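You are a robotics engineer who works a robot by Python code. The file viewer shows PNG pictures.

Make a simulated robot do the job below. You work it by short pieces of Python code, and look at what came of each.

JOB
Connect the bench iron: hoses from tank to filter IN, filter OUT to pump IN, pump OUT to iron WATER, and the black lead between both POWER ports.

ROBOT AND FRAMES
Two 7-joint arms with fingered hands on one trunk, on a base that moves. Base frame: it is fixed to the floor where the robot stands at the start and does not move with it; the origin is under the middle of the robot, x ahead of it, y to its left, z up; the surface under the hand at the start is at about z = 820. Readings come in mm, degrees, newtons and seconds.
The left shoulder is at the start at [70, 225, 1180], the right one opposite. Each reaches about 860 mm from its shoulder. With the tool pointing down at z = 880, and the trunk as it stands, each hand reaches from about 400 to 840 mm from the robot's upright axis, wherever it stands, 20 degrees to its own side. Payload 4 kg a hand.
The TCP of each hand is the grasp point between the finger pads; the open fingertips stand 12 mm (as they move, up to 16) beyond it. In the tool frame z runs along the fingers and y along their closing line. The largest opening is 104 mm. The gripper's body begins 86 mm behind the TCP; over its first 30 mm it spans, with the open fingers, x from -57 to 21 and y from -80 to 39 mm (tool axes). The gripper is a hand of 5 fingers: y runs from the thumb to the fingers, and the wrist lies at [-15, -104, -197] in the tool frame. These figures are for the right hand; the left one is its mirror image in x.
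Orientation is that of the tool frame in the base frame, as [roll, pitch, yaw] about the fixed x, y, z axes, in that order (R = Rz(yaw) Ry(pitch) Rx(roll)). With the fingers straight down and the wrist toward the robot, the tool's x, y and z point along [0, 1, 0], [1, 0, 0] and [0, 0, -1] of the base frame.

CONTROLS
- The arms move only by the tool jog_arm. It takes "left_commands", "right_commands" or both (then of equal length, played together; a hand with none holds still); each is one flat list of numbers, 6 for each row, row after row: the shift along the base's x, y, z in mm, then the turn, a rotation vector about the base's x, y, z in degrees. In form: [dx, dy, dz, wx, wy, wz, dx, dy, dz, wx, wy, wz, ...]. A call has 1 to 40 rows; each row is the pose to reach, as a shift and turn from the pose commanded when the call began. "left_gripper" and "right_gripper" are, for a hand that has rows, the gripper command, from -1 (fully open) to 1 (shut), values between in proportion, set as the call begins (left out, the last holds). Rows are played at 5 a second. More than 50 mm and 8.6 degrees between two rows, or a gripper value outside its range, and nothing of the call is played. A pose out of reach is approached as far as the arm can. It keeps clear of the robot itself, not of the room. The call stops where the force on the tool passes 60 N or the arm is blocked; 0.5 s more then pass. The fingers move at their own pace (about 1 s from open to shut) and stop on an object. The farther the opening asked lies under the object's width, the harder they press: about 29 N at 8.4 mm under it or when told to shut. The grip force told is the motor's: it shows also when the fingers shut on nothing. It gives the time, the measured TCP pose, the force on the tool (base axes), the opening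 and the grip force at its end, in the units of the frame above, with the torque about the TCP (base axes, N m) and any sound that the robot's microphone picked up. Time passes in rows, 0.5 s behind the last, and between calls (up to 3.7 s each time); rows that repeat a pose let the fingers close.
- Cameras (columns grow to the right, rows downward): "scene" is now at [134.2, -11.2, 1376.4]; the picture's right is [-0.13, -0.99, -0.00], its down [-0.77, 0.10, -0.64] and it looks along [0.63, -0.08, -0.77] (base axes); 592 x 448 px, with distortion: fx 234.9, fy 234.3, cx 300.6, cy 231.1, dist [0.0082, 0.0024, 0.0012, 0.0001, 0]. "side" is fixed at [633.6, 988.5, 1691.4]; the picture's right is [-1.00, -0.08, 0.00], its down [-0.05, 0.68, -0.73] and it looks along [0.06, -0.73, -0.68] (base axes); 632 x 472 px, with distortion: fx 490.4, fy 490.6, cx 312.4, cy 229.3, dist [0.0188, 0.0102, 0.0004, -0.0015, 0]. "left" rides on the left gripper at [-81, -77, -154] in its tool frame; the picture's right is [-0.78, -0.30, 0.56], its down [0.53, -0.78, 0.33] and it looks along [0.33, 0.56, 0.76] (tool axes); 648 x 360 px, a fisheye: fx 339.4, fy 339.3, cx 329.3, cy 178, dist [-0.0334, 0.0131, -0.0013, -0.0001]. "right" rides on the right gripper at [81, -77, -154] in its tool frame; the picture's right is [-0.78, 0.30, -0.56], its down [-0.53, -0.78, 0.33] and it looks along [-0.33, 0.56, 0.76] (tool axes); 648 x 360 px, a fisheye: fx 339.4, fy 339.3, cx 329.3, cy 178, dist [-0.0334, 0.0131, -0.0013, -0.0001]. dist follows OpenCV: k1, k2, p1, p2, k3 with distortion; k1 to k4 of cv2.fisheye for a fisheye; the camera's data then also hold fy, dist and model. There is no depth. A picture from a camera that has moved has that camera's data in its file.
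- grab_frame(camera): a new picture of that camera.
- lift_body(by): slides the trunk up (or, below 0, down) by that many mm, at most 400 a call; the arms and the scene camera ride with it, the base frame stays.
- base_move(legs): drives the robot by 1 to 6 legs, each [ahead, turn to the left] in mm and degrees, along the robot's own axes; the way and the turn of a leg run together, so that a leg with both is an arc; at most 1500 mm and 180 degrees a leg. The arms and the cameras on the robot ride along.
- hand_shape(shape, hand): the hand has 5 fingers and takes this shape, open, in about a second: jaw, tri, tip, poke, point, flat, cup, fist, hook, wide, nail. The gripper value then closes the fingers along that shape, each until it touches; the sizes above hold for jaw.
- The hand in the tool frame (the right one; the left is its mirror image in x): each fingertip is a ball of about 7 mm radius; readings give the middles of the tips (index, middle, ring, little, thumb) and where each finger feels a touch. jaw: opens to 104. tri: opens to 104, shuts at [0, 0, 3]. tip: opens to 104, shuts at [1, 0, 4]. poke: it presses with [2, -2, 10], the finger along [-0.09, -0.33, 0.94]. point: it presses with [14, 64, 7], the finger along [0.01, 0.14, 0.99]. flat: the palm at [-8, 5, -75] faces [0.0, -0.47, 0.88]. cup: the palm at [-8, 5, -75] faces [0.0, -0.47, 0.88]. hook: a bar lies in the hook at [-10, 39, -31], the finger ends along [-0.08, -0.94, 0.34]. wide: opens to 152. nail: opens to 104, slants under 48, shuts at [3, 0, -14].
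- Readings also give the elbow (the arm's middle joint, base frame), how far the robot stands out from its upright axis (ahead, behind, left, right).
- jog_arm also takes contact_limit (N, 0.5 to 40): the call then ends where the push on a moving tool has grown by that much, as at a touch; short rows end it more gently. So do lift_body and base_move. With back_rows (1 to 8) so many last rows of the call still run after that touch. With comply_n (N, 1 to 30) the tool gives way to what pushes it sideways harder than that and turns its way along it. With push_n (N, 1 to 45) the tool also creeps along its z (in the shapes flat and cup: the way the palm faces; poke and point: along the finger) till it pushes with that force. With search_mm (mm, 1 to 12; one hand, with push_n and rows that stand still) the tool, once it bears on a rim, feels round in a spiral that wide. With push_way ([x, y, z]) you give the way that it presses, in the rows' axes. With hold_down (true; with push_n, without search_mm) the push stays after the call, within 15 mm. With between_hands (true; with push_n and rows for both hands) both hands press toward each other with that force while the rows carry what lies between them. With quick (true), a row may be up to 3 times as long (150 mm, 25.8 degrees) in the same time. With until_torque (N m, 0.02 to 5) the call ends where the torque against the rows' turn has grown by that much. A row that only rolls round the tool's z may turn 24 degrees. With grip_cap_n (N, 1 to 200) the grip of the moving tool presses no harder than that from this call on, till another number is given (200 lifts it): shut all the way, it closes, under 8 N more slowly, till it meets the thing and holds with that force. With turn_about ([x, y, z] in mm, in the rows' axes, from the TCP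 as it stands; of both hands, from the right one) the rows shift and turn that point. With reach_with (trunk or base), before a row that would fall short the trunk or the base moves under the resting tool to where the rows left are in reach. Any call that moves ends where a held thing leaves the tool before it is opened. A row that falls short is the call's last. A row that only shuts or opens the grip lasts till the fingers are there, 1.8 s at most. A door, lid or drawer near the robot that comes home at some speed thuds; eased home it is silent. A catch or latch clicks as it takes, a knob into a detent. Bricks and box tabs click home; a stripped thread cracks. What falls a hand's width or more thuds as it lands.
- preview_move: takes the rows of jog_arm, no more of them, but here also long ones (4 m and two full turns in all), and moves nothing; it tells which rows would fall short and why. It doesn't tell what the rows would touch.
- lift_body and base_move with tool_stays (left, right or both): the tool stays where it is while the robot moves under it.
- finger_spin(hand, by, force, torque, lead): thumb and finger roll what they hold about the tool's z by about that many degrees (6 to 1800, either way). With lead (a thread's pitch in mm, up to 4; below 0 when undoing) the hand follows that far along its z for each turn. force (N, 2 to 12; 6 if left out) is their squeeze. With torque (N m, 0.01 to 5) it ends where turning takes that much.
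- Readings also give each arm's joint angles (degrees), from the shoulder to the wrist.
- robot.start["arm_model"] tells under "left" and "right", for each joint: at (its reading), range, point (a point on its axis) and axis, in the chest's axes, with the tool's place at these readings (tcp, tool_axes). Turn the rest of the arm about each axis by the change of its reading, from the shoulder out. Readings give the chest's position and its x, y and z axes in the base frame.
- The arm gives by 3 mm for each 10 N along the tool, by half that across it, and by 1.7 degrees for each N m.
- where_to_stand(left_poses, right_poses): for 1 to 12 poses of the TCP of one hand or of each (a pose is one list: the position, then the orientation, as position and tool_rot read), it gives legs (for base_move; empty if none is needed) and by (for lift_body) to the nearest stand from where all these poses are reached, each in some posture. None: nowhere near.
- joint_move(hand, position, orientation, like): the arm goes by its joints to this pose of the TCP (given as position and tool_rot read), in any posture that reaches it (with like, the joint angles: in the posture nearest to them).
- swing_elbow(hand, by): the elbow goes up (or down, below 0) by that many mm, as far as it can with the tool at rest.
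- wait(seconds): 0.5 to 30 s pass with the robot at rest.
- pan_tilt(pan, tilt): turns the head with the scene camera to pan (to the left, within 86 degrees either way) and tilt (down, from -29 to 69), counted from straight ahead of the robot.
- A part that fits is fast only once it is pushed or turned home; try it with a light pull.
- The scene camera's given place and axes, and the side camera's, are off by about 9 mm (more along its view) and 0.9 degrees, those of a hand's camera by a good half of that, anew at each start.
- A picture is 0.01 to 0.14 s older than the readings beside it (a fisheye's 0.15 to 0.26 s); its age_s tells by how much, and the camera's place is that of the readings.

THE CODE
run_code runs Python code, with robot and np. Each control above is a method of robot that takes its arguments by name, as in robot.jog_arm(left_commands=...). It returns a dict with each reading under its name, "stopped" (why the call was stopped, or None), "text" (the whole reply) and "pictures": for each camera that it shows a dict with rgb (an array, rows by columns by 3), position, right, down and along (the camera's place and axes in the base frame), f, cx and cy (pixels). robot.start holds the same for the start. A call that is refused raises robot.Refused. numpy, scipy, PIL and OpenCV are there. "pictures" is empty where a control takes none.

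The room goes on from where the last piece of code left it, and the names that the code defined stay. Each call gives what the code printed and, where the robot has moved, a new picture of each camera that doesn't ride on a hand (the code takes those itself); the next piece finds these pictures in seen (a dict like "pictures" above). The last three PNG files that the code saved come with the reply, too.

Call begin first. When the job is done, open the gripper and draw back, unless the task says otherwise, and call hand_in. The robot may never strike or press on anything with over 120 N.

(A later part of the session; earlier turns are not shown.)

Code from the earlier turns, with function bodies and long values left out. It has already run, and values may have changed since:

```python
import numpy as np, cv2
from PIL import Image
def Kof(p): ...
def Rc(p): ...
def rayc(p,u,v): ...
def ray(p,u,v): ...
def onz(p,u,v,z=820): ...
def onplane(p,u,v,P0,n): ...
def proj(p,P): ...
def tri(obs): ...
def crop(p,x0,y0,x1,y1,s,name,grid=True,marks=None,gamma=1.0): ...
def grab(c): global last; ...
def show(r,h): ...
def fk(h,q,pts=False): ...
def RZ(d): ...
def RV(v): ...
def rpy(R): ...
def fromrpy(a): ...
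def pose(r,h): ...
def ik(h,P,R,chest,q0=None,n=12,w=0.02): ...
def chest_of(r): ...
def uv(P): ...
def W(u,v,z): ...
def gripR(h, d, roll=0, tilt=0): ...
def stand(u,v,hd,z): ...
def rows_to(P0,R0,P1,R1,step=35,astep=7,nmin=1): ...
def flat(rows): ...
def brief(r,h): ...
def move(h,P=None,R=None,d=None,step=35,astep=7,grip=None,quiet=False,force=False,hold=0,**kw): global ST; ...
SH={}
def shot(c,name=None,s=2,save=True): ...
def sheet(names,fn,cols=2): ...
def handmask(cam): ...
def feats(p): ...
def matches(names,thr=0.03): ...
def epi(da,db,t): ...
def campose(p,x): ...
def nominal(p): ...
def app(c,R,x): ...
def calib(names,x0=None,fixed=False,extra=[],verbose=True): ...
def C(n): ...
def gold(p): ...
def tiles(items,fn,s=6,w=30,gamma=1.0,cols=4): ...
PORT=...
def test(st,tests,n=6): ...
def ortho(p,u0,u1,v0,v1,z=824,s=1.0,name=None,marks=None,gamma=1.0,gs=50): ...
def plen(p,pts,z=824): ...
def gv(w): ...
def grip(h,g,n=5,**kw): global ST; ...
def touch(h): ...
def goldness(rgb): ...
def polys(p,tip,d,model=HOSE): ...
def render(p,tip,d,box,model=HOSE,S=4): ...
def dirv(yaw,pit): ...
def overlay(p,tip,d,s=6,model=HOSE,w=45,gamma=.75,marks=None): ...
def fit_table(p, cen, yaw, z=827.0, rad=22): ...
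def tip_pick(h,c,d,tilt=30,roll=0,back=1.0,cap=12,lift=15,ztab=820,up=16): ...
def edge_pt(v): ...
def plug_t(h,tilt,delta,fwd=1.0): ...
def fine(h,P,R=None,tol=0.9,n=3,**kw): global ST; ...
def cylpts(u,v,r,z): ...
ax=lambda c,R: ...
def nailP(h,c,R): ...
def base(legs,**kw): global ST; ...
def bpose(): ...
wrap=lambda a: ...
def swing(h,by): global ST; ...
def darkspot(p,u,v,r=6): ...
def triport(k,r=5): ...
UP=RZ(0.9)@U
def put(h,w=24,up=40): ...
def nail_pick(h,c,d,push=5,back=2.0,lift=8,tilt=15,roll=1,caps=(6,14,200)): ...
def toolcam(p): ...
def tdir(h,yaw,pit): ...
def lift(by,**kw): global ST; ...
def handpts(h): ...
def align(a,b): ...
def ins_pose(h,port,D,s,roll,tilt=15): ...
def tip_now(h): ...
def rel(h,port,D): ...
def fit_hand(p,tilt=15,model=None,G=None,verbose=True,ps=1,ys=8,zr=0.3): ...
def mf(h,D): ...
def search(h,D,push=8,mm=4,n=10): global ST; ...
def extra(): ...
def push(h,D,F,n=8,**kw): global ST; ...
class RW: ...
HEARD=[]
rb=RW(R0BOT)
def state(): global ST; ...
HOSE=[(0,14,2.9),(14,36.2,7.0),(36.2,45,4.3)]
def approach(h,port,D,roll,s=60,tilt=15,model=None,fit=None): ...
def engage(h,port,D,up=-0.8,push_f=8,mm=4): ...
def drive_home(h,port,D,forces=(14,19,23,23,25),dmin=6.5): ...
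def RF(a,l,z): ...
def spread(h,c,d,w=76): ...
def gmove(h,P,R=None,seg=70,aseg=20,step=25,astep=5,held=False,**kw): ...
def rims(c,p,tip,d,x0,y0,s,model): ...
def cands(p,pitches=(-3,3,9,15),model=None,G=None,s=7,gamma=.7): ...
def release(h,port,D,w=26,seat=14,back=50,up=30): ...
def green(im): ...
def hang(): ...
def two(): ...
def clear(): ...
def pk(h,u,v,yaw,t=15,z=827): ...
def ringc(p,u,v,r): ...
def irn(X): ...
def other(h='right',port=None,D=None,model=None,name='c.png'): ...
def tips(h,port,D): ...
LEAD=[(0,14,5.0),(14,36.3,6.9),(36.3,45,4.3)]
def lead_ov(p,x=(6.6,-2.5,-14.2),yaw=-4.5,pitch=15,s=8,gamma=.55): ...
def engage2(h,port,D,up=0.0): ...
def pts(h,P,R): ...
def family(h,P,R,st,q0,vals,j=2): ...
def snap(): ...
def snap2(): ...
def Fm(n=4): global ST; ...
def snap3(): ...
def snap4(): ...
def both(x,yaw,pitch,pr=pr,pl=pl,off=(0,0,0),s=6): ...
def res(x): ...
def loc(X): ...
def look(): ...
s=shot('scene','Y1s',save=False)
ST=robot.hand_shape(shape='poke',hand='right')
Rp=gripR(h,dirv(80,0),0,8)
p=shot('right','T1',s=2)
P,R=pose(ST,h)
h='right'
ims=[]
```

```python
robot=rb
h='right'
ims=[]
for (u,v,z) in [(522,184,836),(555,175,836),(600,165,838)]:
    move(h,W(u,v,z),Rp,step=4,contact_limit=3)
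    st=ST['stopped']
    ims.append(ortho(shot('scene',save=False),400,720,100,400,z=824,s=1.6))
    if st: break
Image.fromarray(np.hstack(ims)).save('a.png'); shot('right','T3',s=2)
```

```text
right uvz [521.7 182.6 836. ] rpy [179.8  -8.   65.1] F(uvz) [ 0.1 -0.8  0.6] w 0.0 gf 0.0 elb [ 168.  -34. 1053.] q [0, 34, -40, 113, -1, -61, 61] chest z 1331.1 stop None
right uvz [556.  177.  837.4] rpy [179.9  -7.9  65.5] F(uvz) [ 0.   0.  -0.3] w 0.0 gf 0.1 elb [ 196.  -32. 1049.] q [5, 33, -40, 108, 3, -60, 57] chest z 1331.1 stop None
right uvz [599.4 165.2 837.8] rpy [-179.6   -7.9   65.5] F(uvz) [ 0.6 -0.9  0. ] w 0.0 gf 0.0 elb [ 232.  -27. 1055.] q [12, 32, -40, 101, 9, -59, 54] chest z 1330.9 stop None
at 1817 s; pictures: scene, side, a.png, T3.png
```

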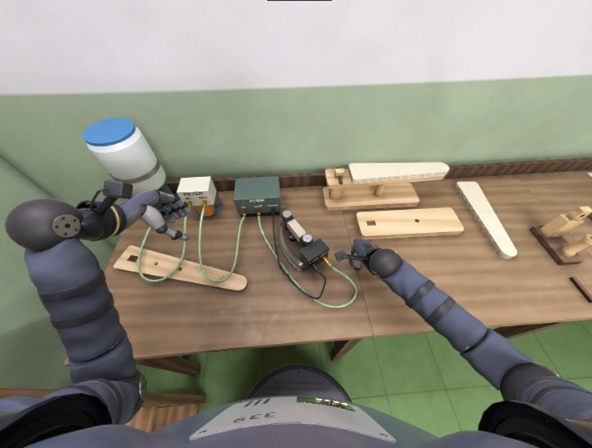

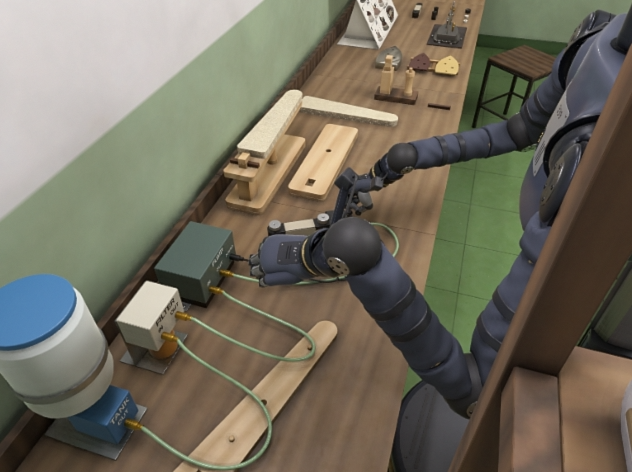

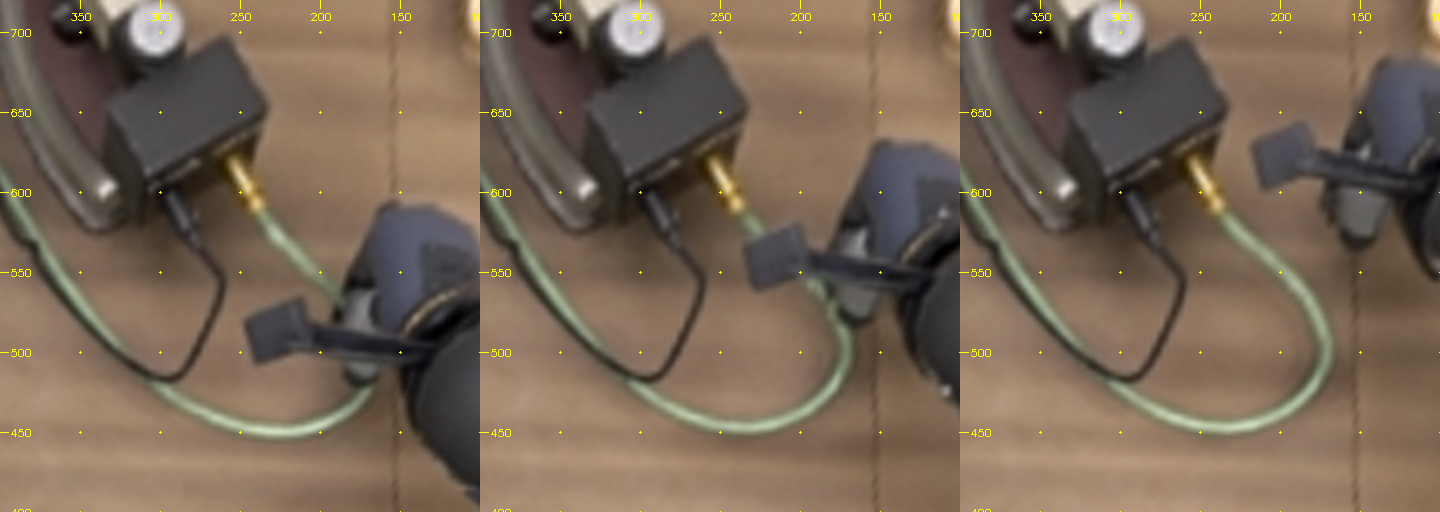

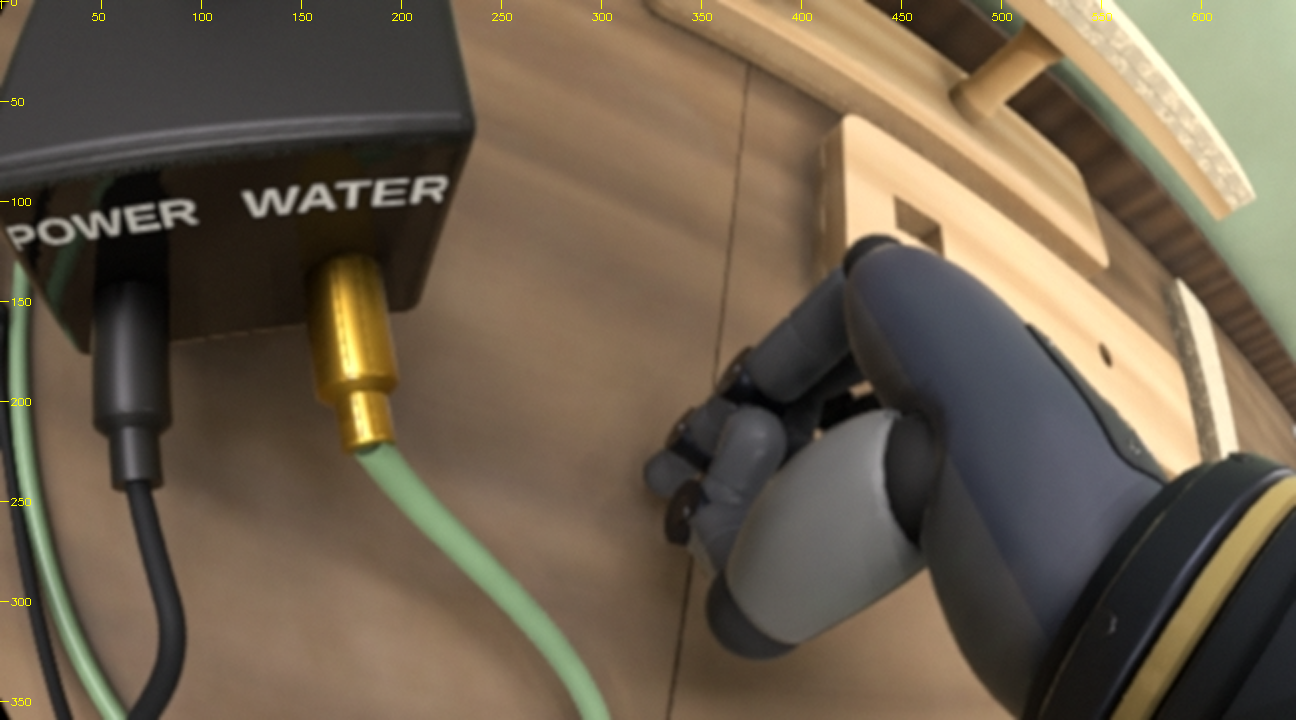

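```python
robot=rb
h='right'
move(h,d=[0,0,60],step=15); gmove(h,W(540,90,1010),Rp)
ST=robot.hand_shape(shape='jaw',hand='right')
print(list(SH.keys())); print({k:uv(v).round(1).tolist() for k,v in PORT.items()})
gmove('left',W(690,610,1010),gripR('left',-dirv(95,0),0,15))
shot('left','V1',s=2)
```

```text
right uvz [600.  163.8 896.9] rpy [-179.7   -7.8   65.6] F(uvz) [ 0.1 -0.5  0.2] w 0.0 gf 0.1 elb [ 235.  -38. 1064.] q [14, 34, -38, 110, 13, -68, 53] chest z 1330.9 stop None
  off by 4.4
right uvz [ 541.    89.4 1009.3] rpy [179.8  -8.   65.1] F(uvz) [-0.1 -0.2 -0.2] w 0.0 gf 0.1 elb [ 195. -127. 1141.] q [9, 55, -23, 131, 31, -75, 56] chest z 1330.8 stop None
['L1', 'L2', 'L3', 'L4', 'L5', 'L6', 'L7', 'L8', 'G1', 'G2', 'G3', 'G4', 'G5', 'G6', 'G7', 'G8', 'Htip', 'Htri', 'Hjaw', 'Hnail', 'P1', 'P2', 'P3', 'P4', 'SF', 'I1', 'I2', 'I3', 'I4', 'I5', 'I6', 'I7', 'I8', 'I9', 'Q1', 'Q2', 'Q3', 'R1', 'R2', 'R3', 'R4', 'R5', 'R6', 'R7', 'R0', 'S0', 'D0', 'L0', 'I0', 'R8', 'R9', 'P0', 'P5', 'P6', 'P7', 'L9', 'L10', 'E0', 'E1', 'P8', 'S1', 'a', 'b', 'M1', 'M2', 'M3', 'H1', 'H2', 'H3', 'H4', 'H5', 'H6', 'H7', 'H8', 'P1l', 'Q1l', 'Q2l', 'Q3l', 'Q4', 'Q4l', 'Z1', 'Z1l', 'Y1l', 'Y1', 'Y1s', 'T1', 'T2', 'T3']
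{'tank': [816.5, 839.1, 865.8], 'fin': [819.1, 694.6, 925.9], 'fout': [819.7, 644.5, 926.1], 'pin': [821.0, 521.6, 866.4], 'pout': [821.8, 469.8, 866.4], 'ppow': [823.1, 417.6, 866.0], 'iwa': [584.9, 271.8, 897.0], 'ipw': [566.5, 297.8, 897.6]}
left uvz [ 689.8  609.  1009.4] rpy [179.9  14.8  80.3] F(uvz) [-0.1  0.9  0.4] w 57.4 gf 0.1 elb [ 311.  690. 1033.] q [15, 19, 5, 109, 25, -86, 18] chest z 1330.8 stop None
at 1825 s; pictures: scene, side, V1.png
```

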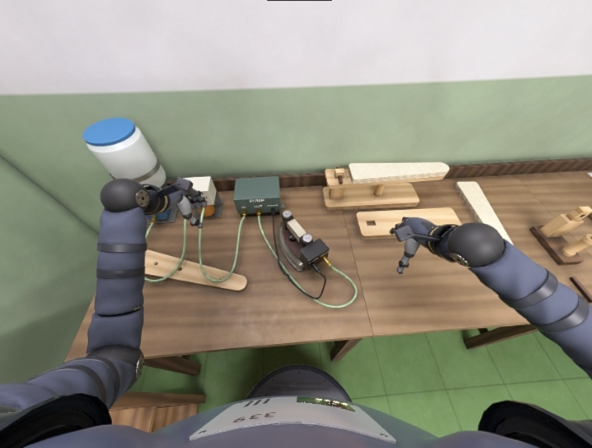

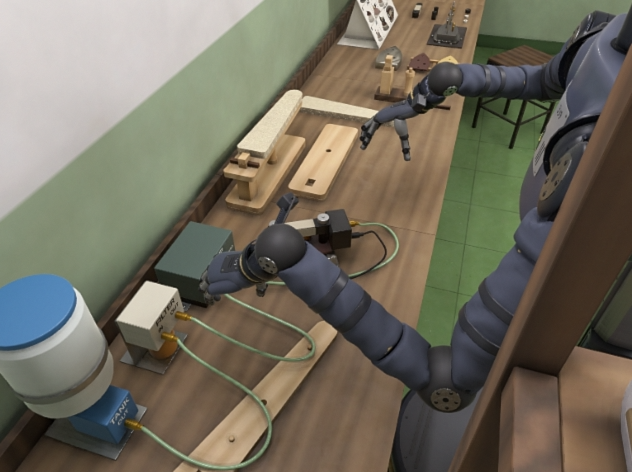

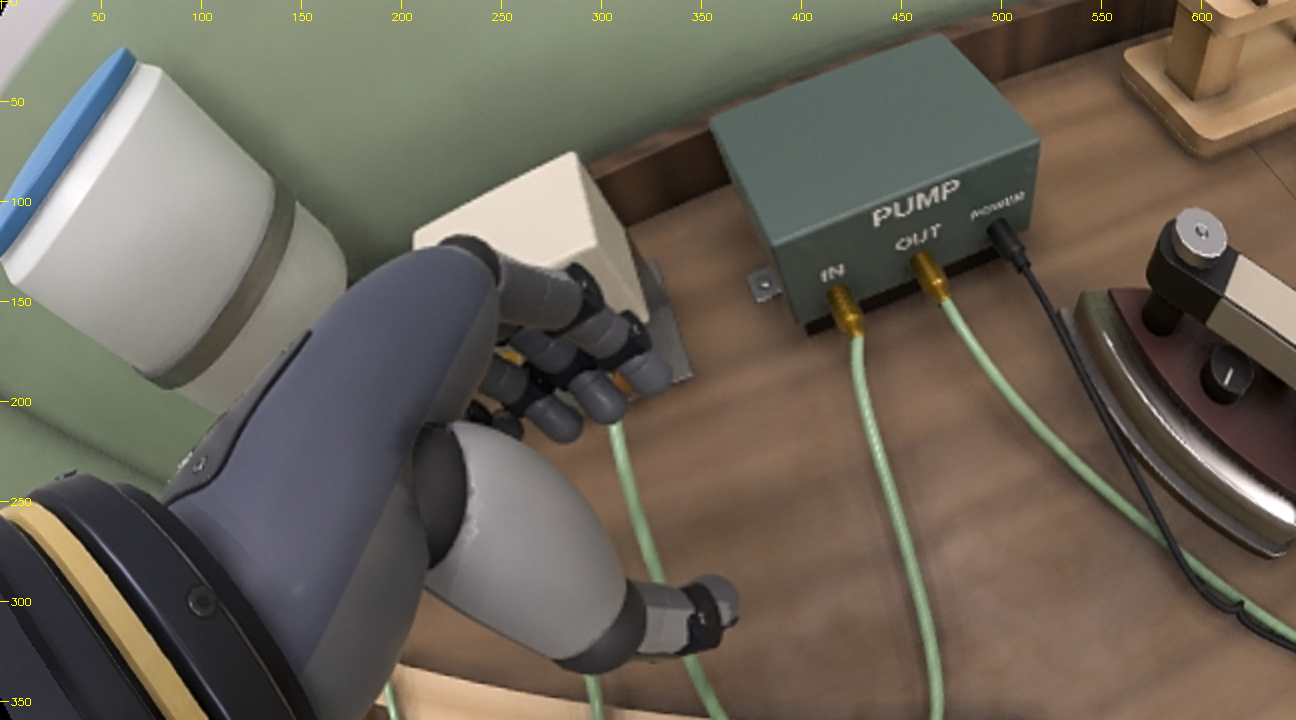

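```python
robot=rb
gmove('left',W(600,690,1020),gripR('left',-dirv(140,0),0,15))
shot('left','V2',s=2)
D=dirv(-1.2,0)
try: print(uv(UP))
except Exception as e: print(e)
a=[]
for n,k,m in [('V2','tank',HOSE),('V2','fin',HOSE),('V2','fout',HOSE),('V1','pin',HOSE),('V1','pout',HOSE),('V1','ppow',LEAD)]:
    Dk=UP if k[0]=='p' else dirv(0,0)
    a.append(overlay(C(n),PORT[k]+14.3*Dk,Dk,s=8,w=30,model=m,gamma=.7))
Image.fromarray(np.vstack([np.hstack(a[:3]),np.hstack(a[3:])])).save('a.png')
```

```text
left uvz [ 601.9  691.7 1020.6] rpy [-179.8   15.   125.5] F(uvz) [ 0.3 -0.3 -0.9] w 57.4 gf 0.1 elb [ 247.  670. 1012.] q [2, 13, 11, 129, -5, -98, 50] chest z 1330.8 stop None
[1. 0. 0.]
at 1831 s; pictures: scene, side, V2.png, a.png
```

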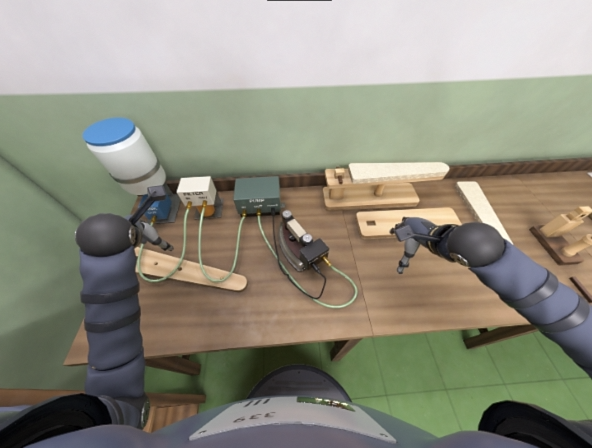

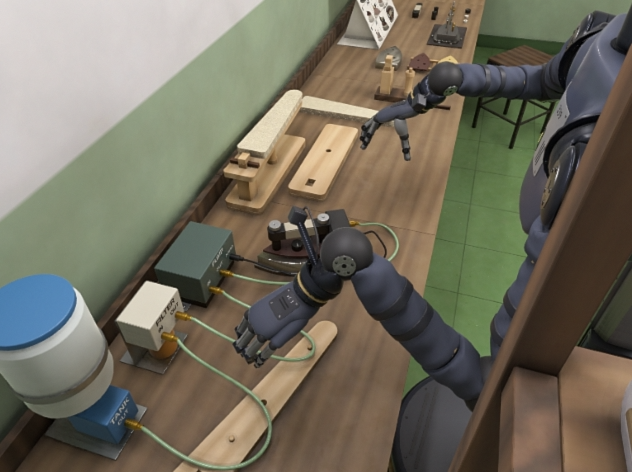

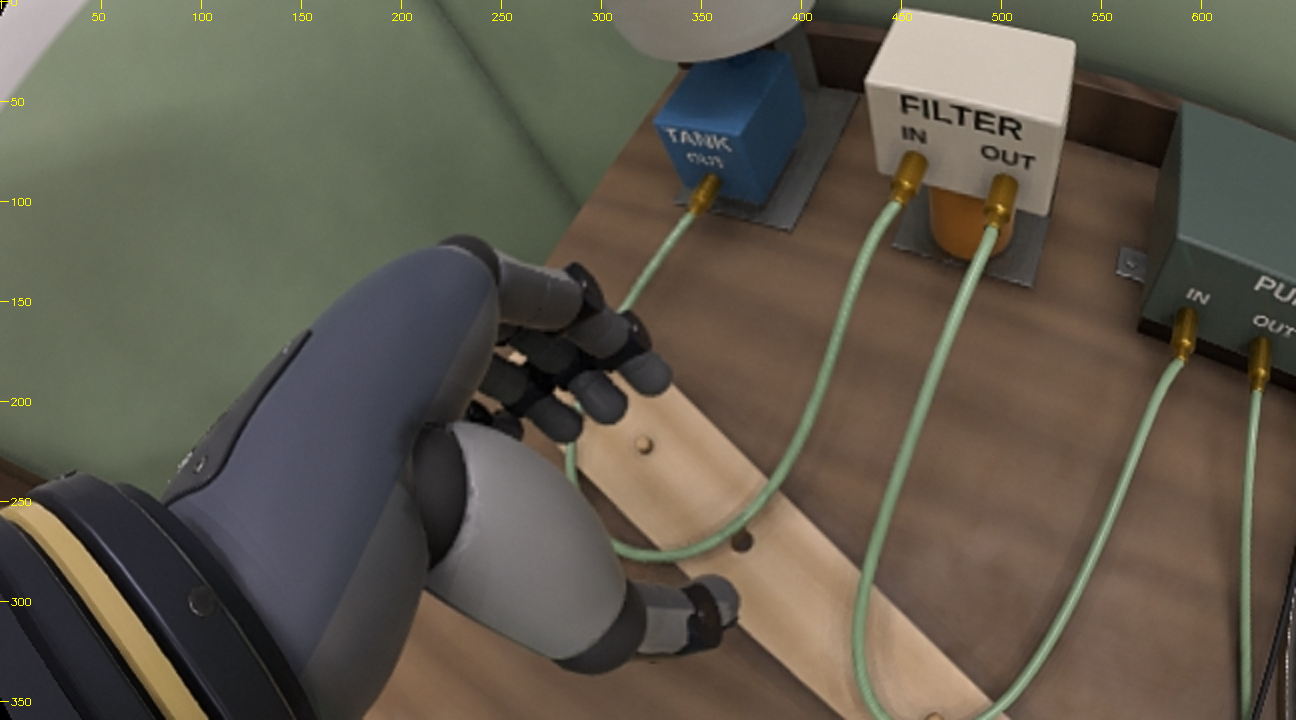

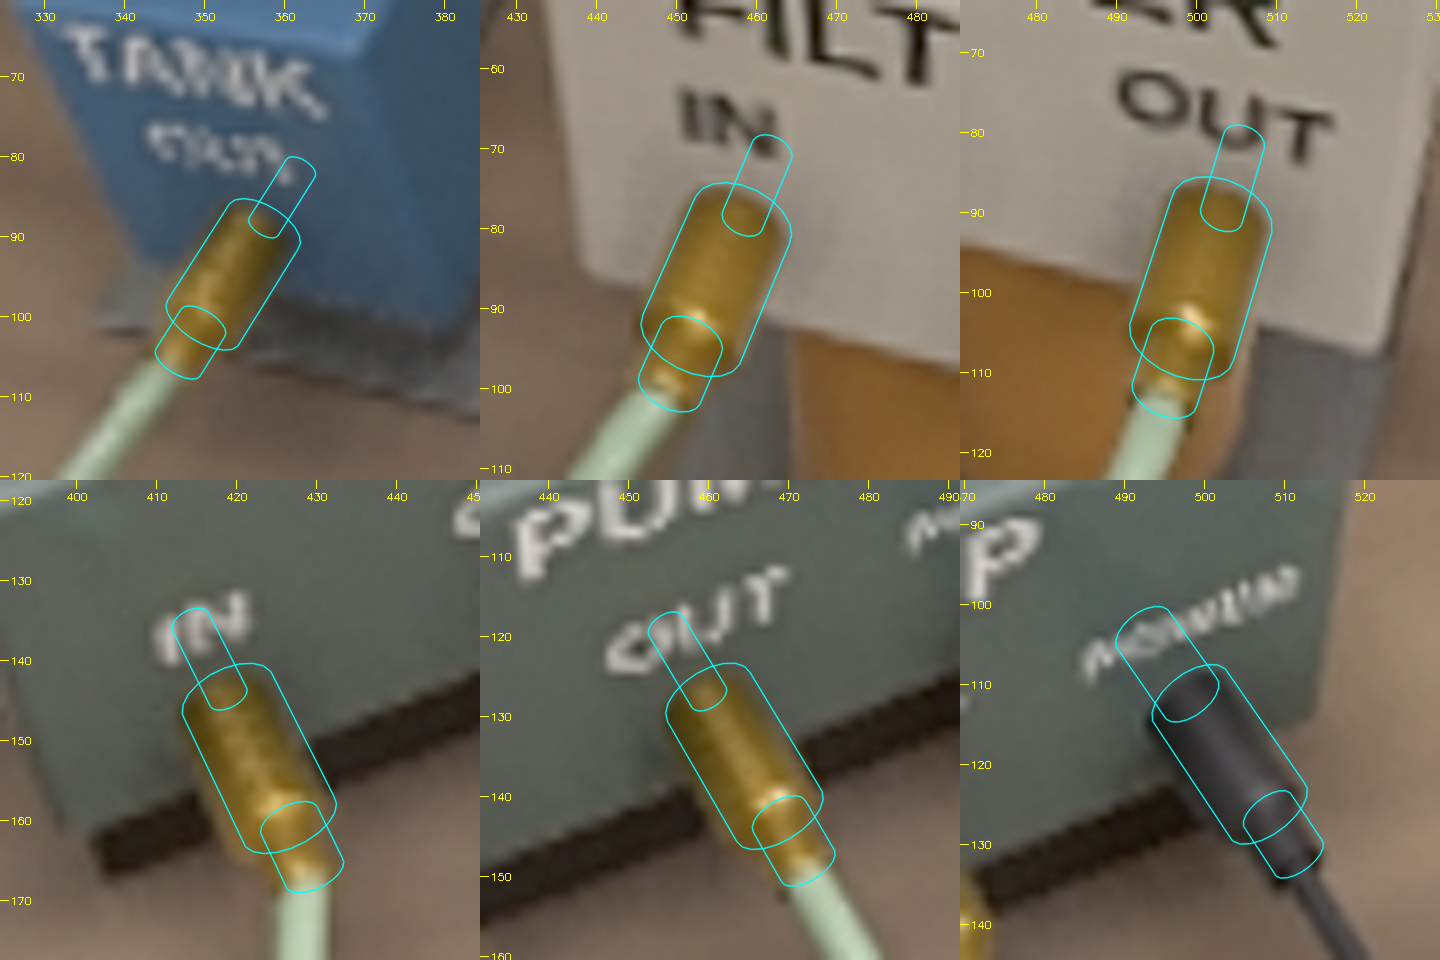

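```python
robot=rb
gmove('left',W(560,650,1080),gripR('left',-dirv(120,0),0,25))
grip('left',-1,n=5); grip('right',-1,n=5)
base([[-130,0]])
ST=robot.wait(seconds=5)
s=shot('side','F1',save=False); s0=robot.start['pictures']['side'] if 'pictures' in robot.start else None
Image.fromarray(np.hstack([s0['rgb'],s['rgb']])).resize((1896,708),Image.BICUBIC).save('a.png')
Image.fromarray(np.hstack([crop(s0,235,190,385,300,6,None,gamma=.75),crop(s,235,190,385,300,6,None,gamma=.75)])).save('b.png')
sc=shot('scene','F2',save=False); crop(sc,110,100,450,330,3.5,'c.png',grid=False)
print(HEARD)
```

```text
left uvz [ 559.1  649.7 1079.5] rpy [179.9  24.8 105.5] F(uvz) [ 0.4 -0.7  0. ] w 57.4 gf 0.1 elb [ 222.  682. 1014.] q [-2, 14, 22, 142, 22, -100, 39] chest z 1330.8 stop None
left uvz [ 559.3  649.6 1079.7] rpy [179.9  24.8 105.4] F(uvz) [-0.4 -0.   1. ] w 96.7 gf 0.1 elb [ 224.  679. 1013.] q [-2, 14, 22, 142, 22, -100, 39] chest z 1330.8 stop None
  tips [[-5.8, 58.2, 3.2], [12.2, 58.6, 4.5]] [-0.1, -59.7, 2.4] touch None
right uvz [ 541.7   89.9 1010.2] rpy [179.9  -7.9  65.1] F(uvz) [-0.3 -0.2  0.3] w 96.9 gf 0.1 elb [ 195. -127. 1141.] q [9, 55, -23, 131, 31, -76, 56] chest z 1330.8 stop None
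  tips [[6.1, 55.1, 3.8], [-10.3, 58.0, 4.2]] [0.6, -58.8, 1.3] touch None
base uv [-11.6 380.5] heading -4.7 stop None
[(735.5, 'snap'), (1004.6, 'snap'), (1136.6, 'snap'), (1339.3, 'snap'), (1463.9, 'snap'), (1750.6, 'snap')]
at 1852 s; pictures: scene, side, a.png, b.png, c.png
```

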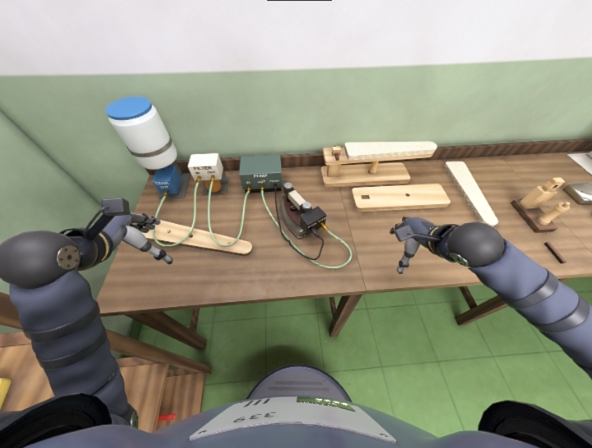

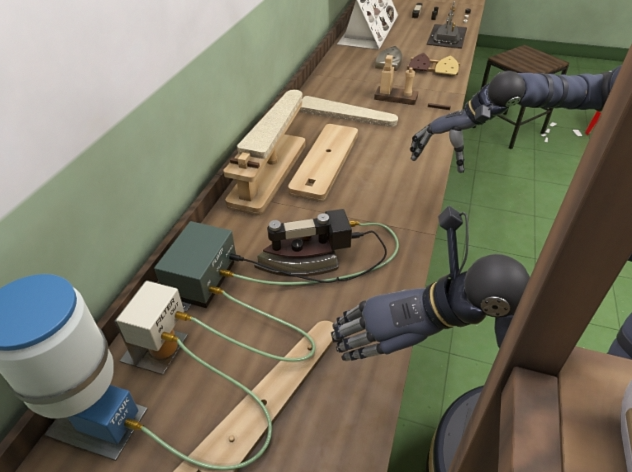

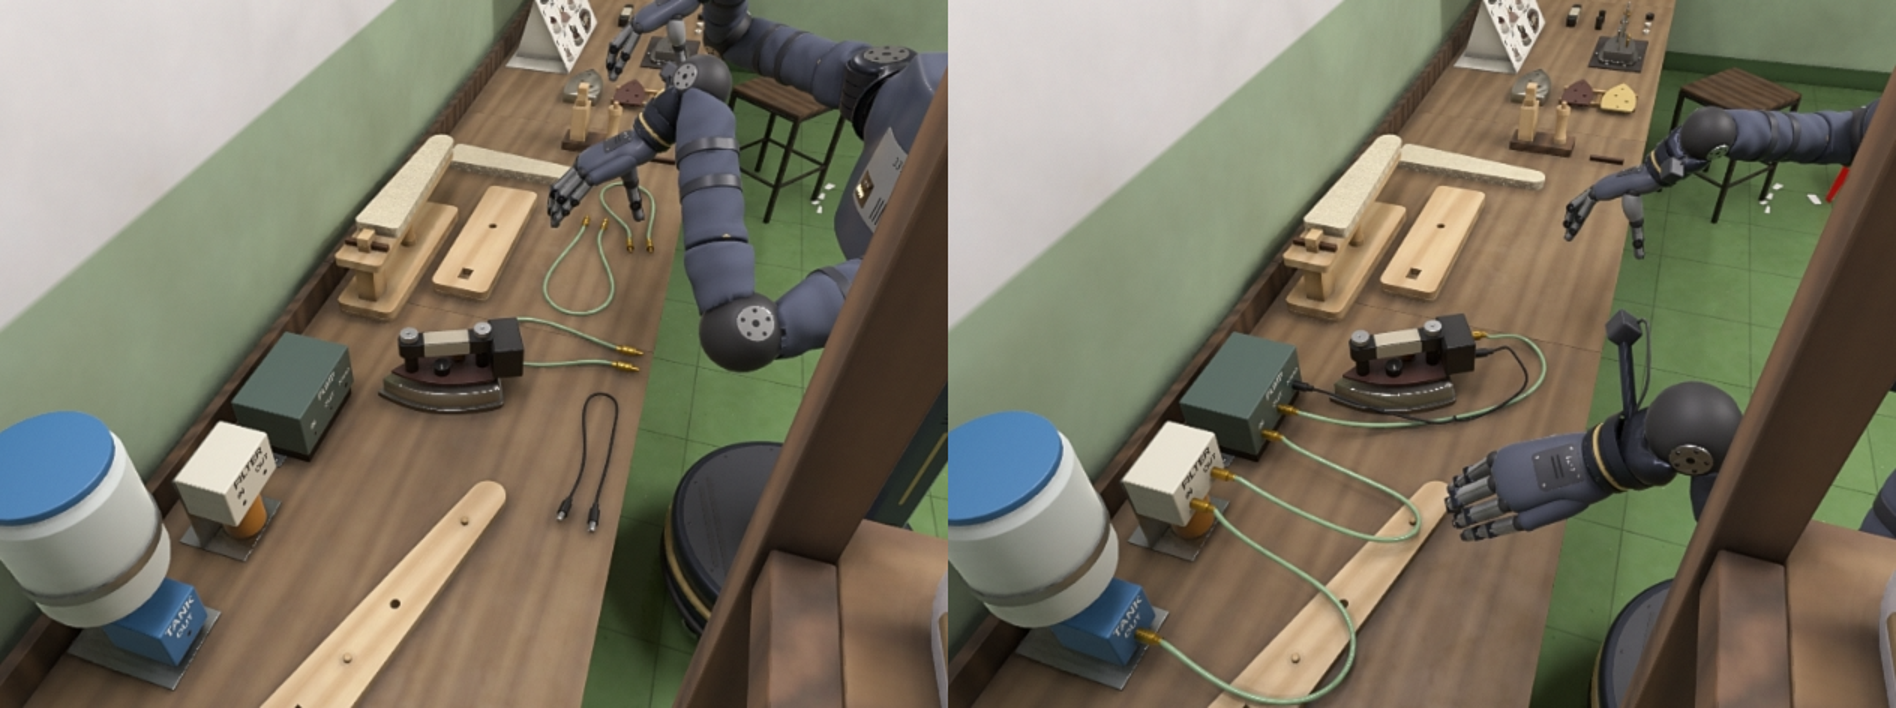

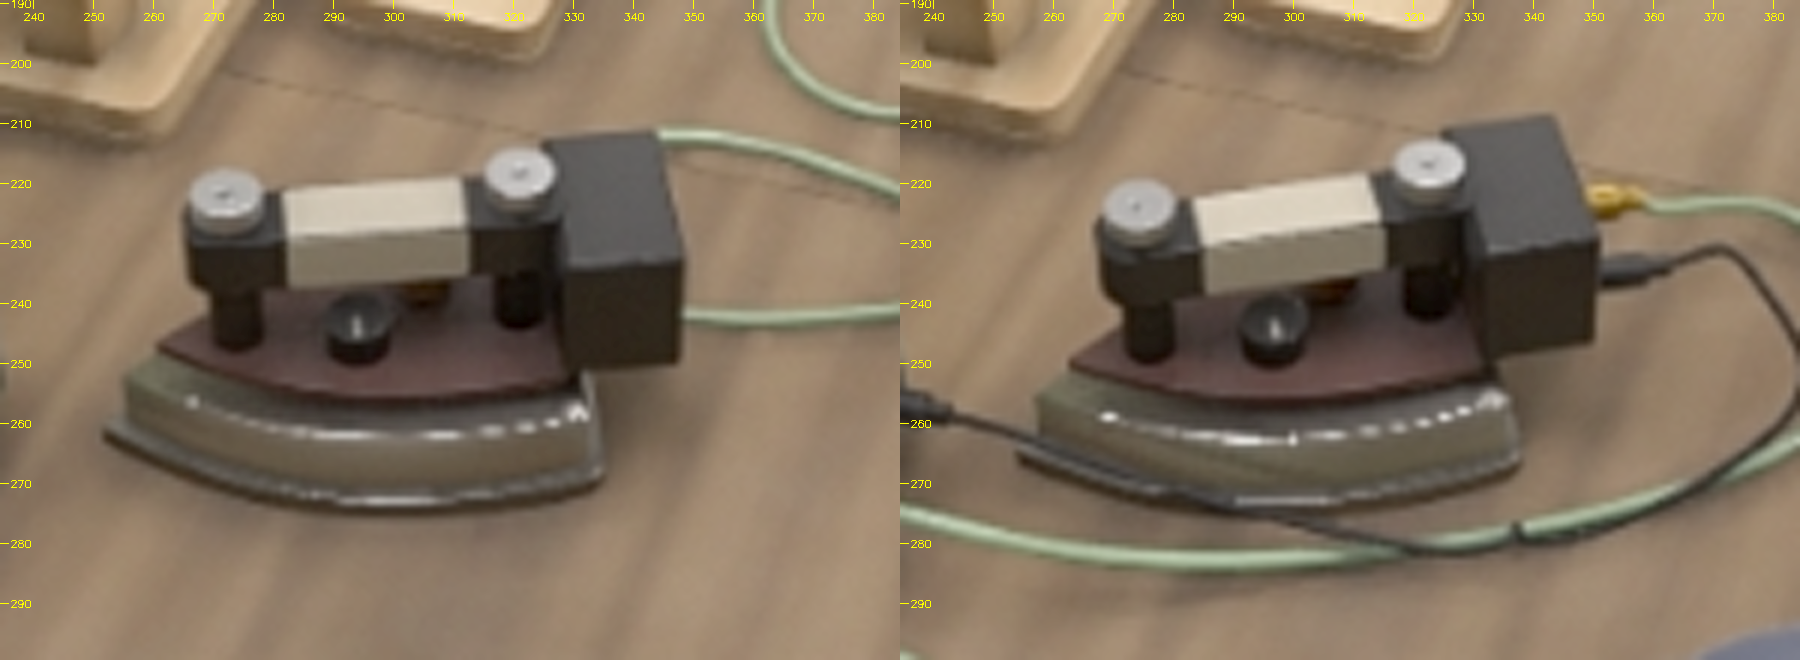

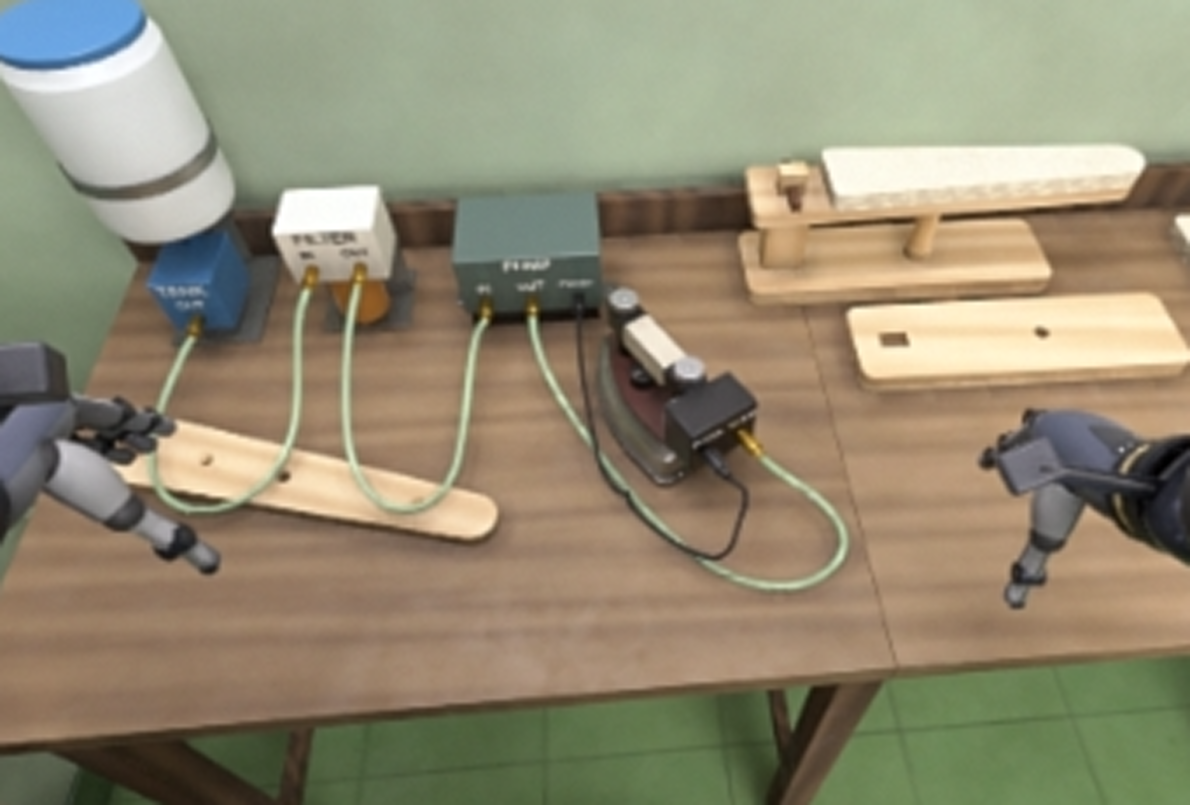

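Request:
hand_in()

```text
Handed in.
```

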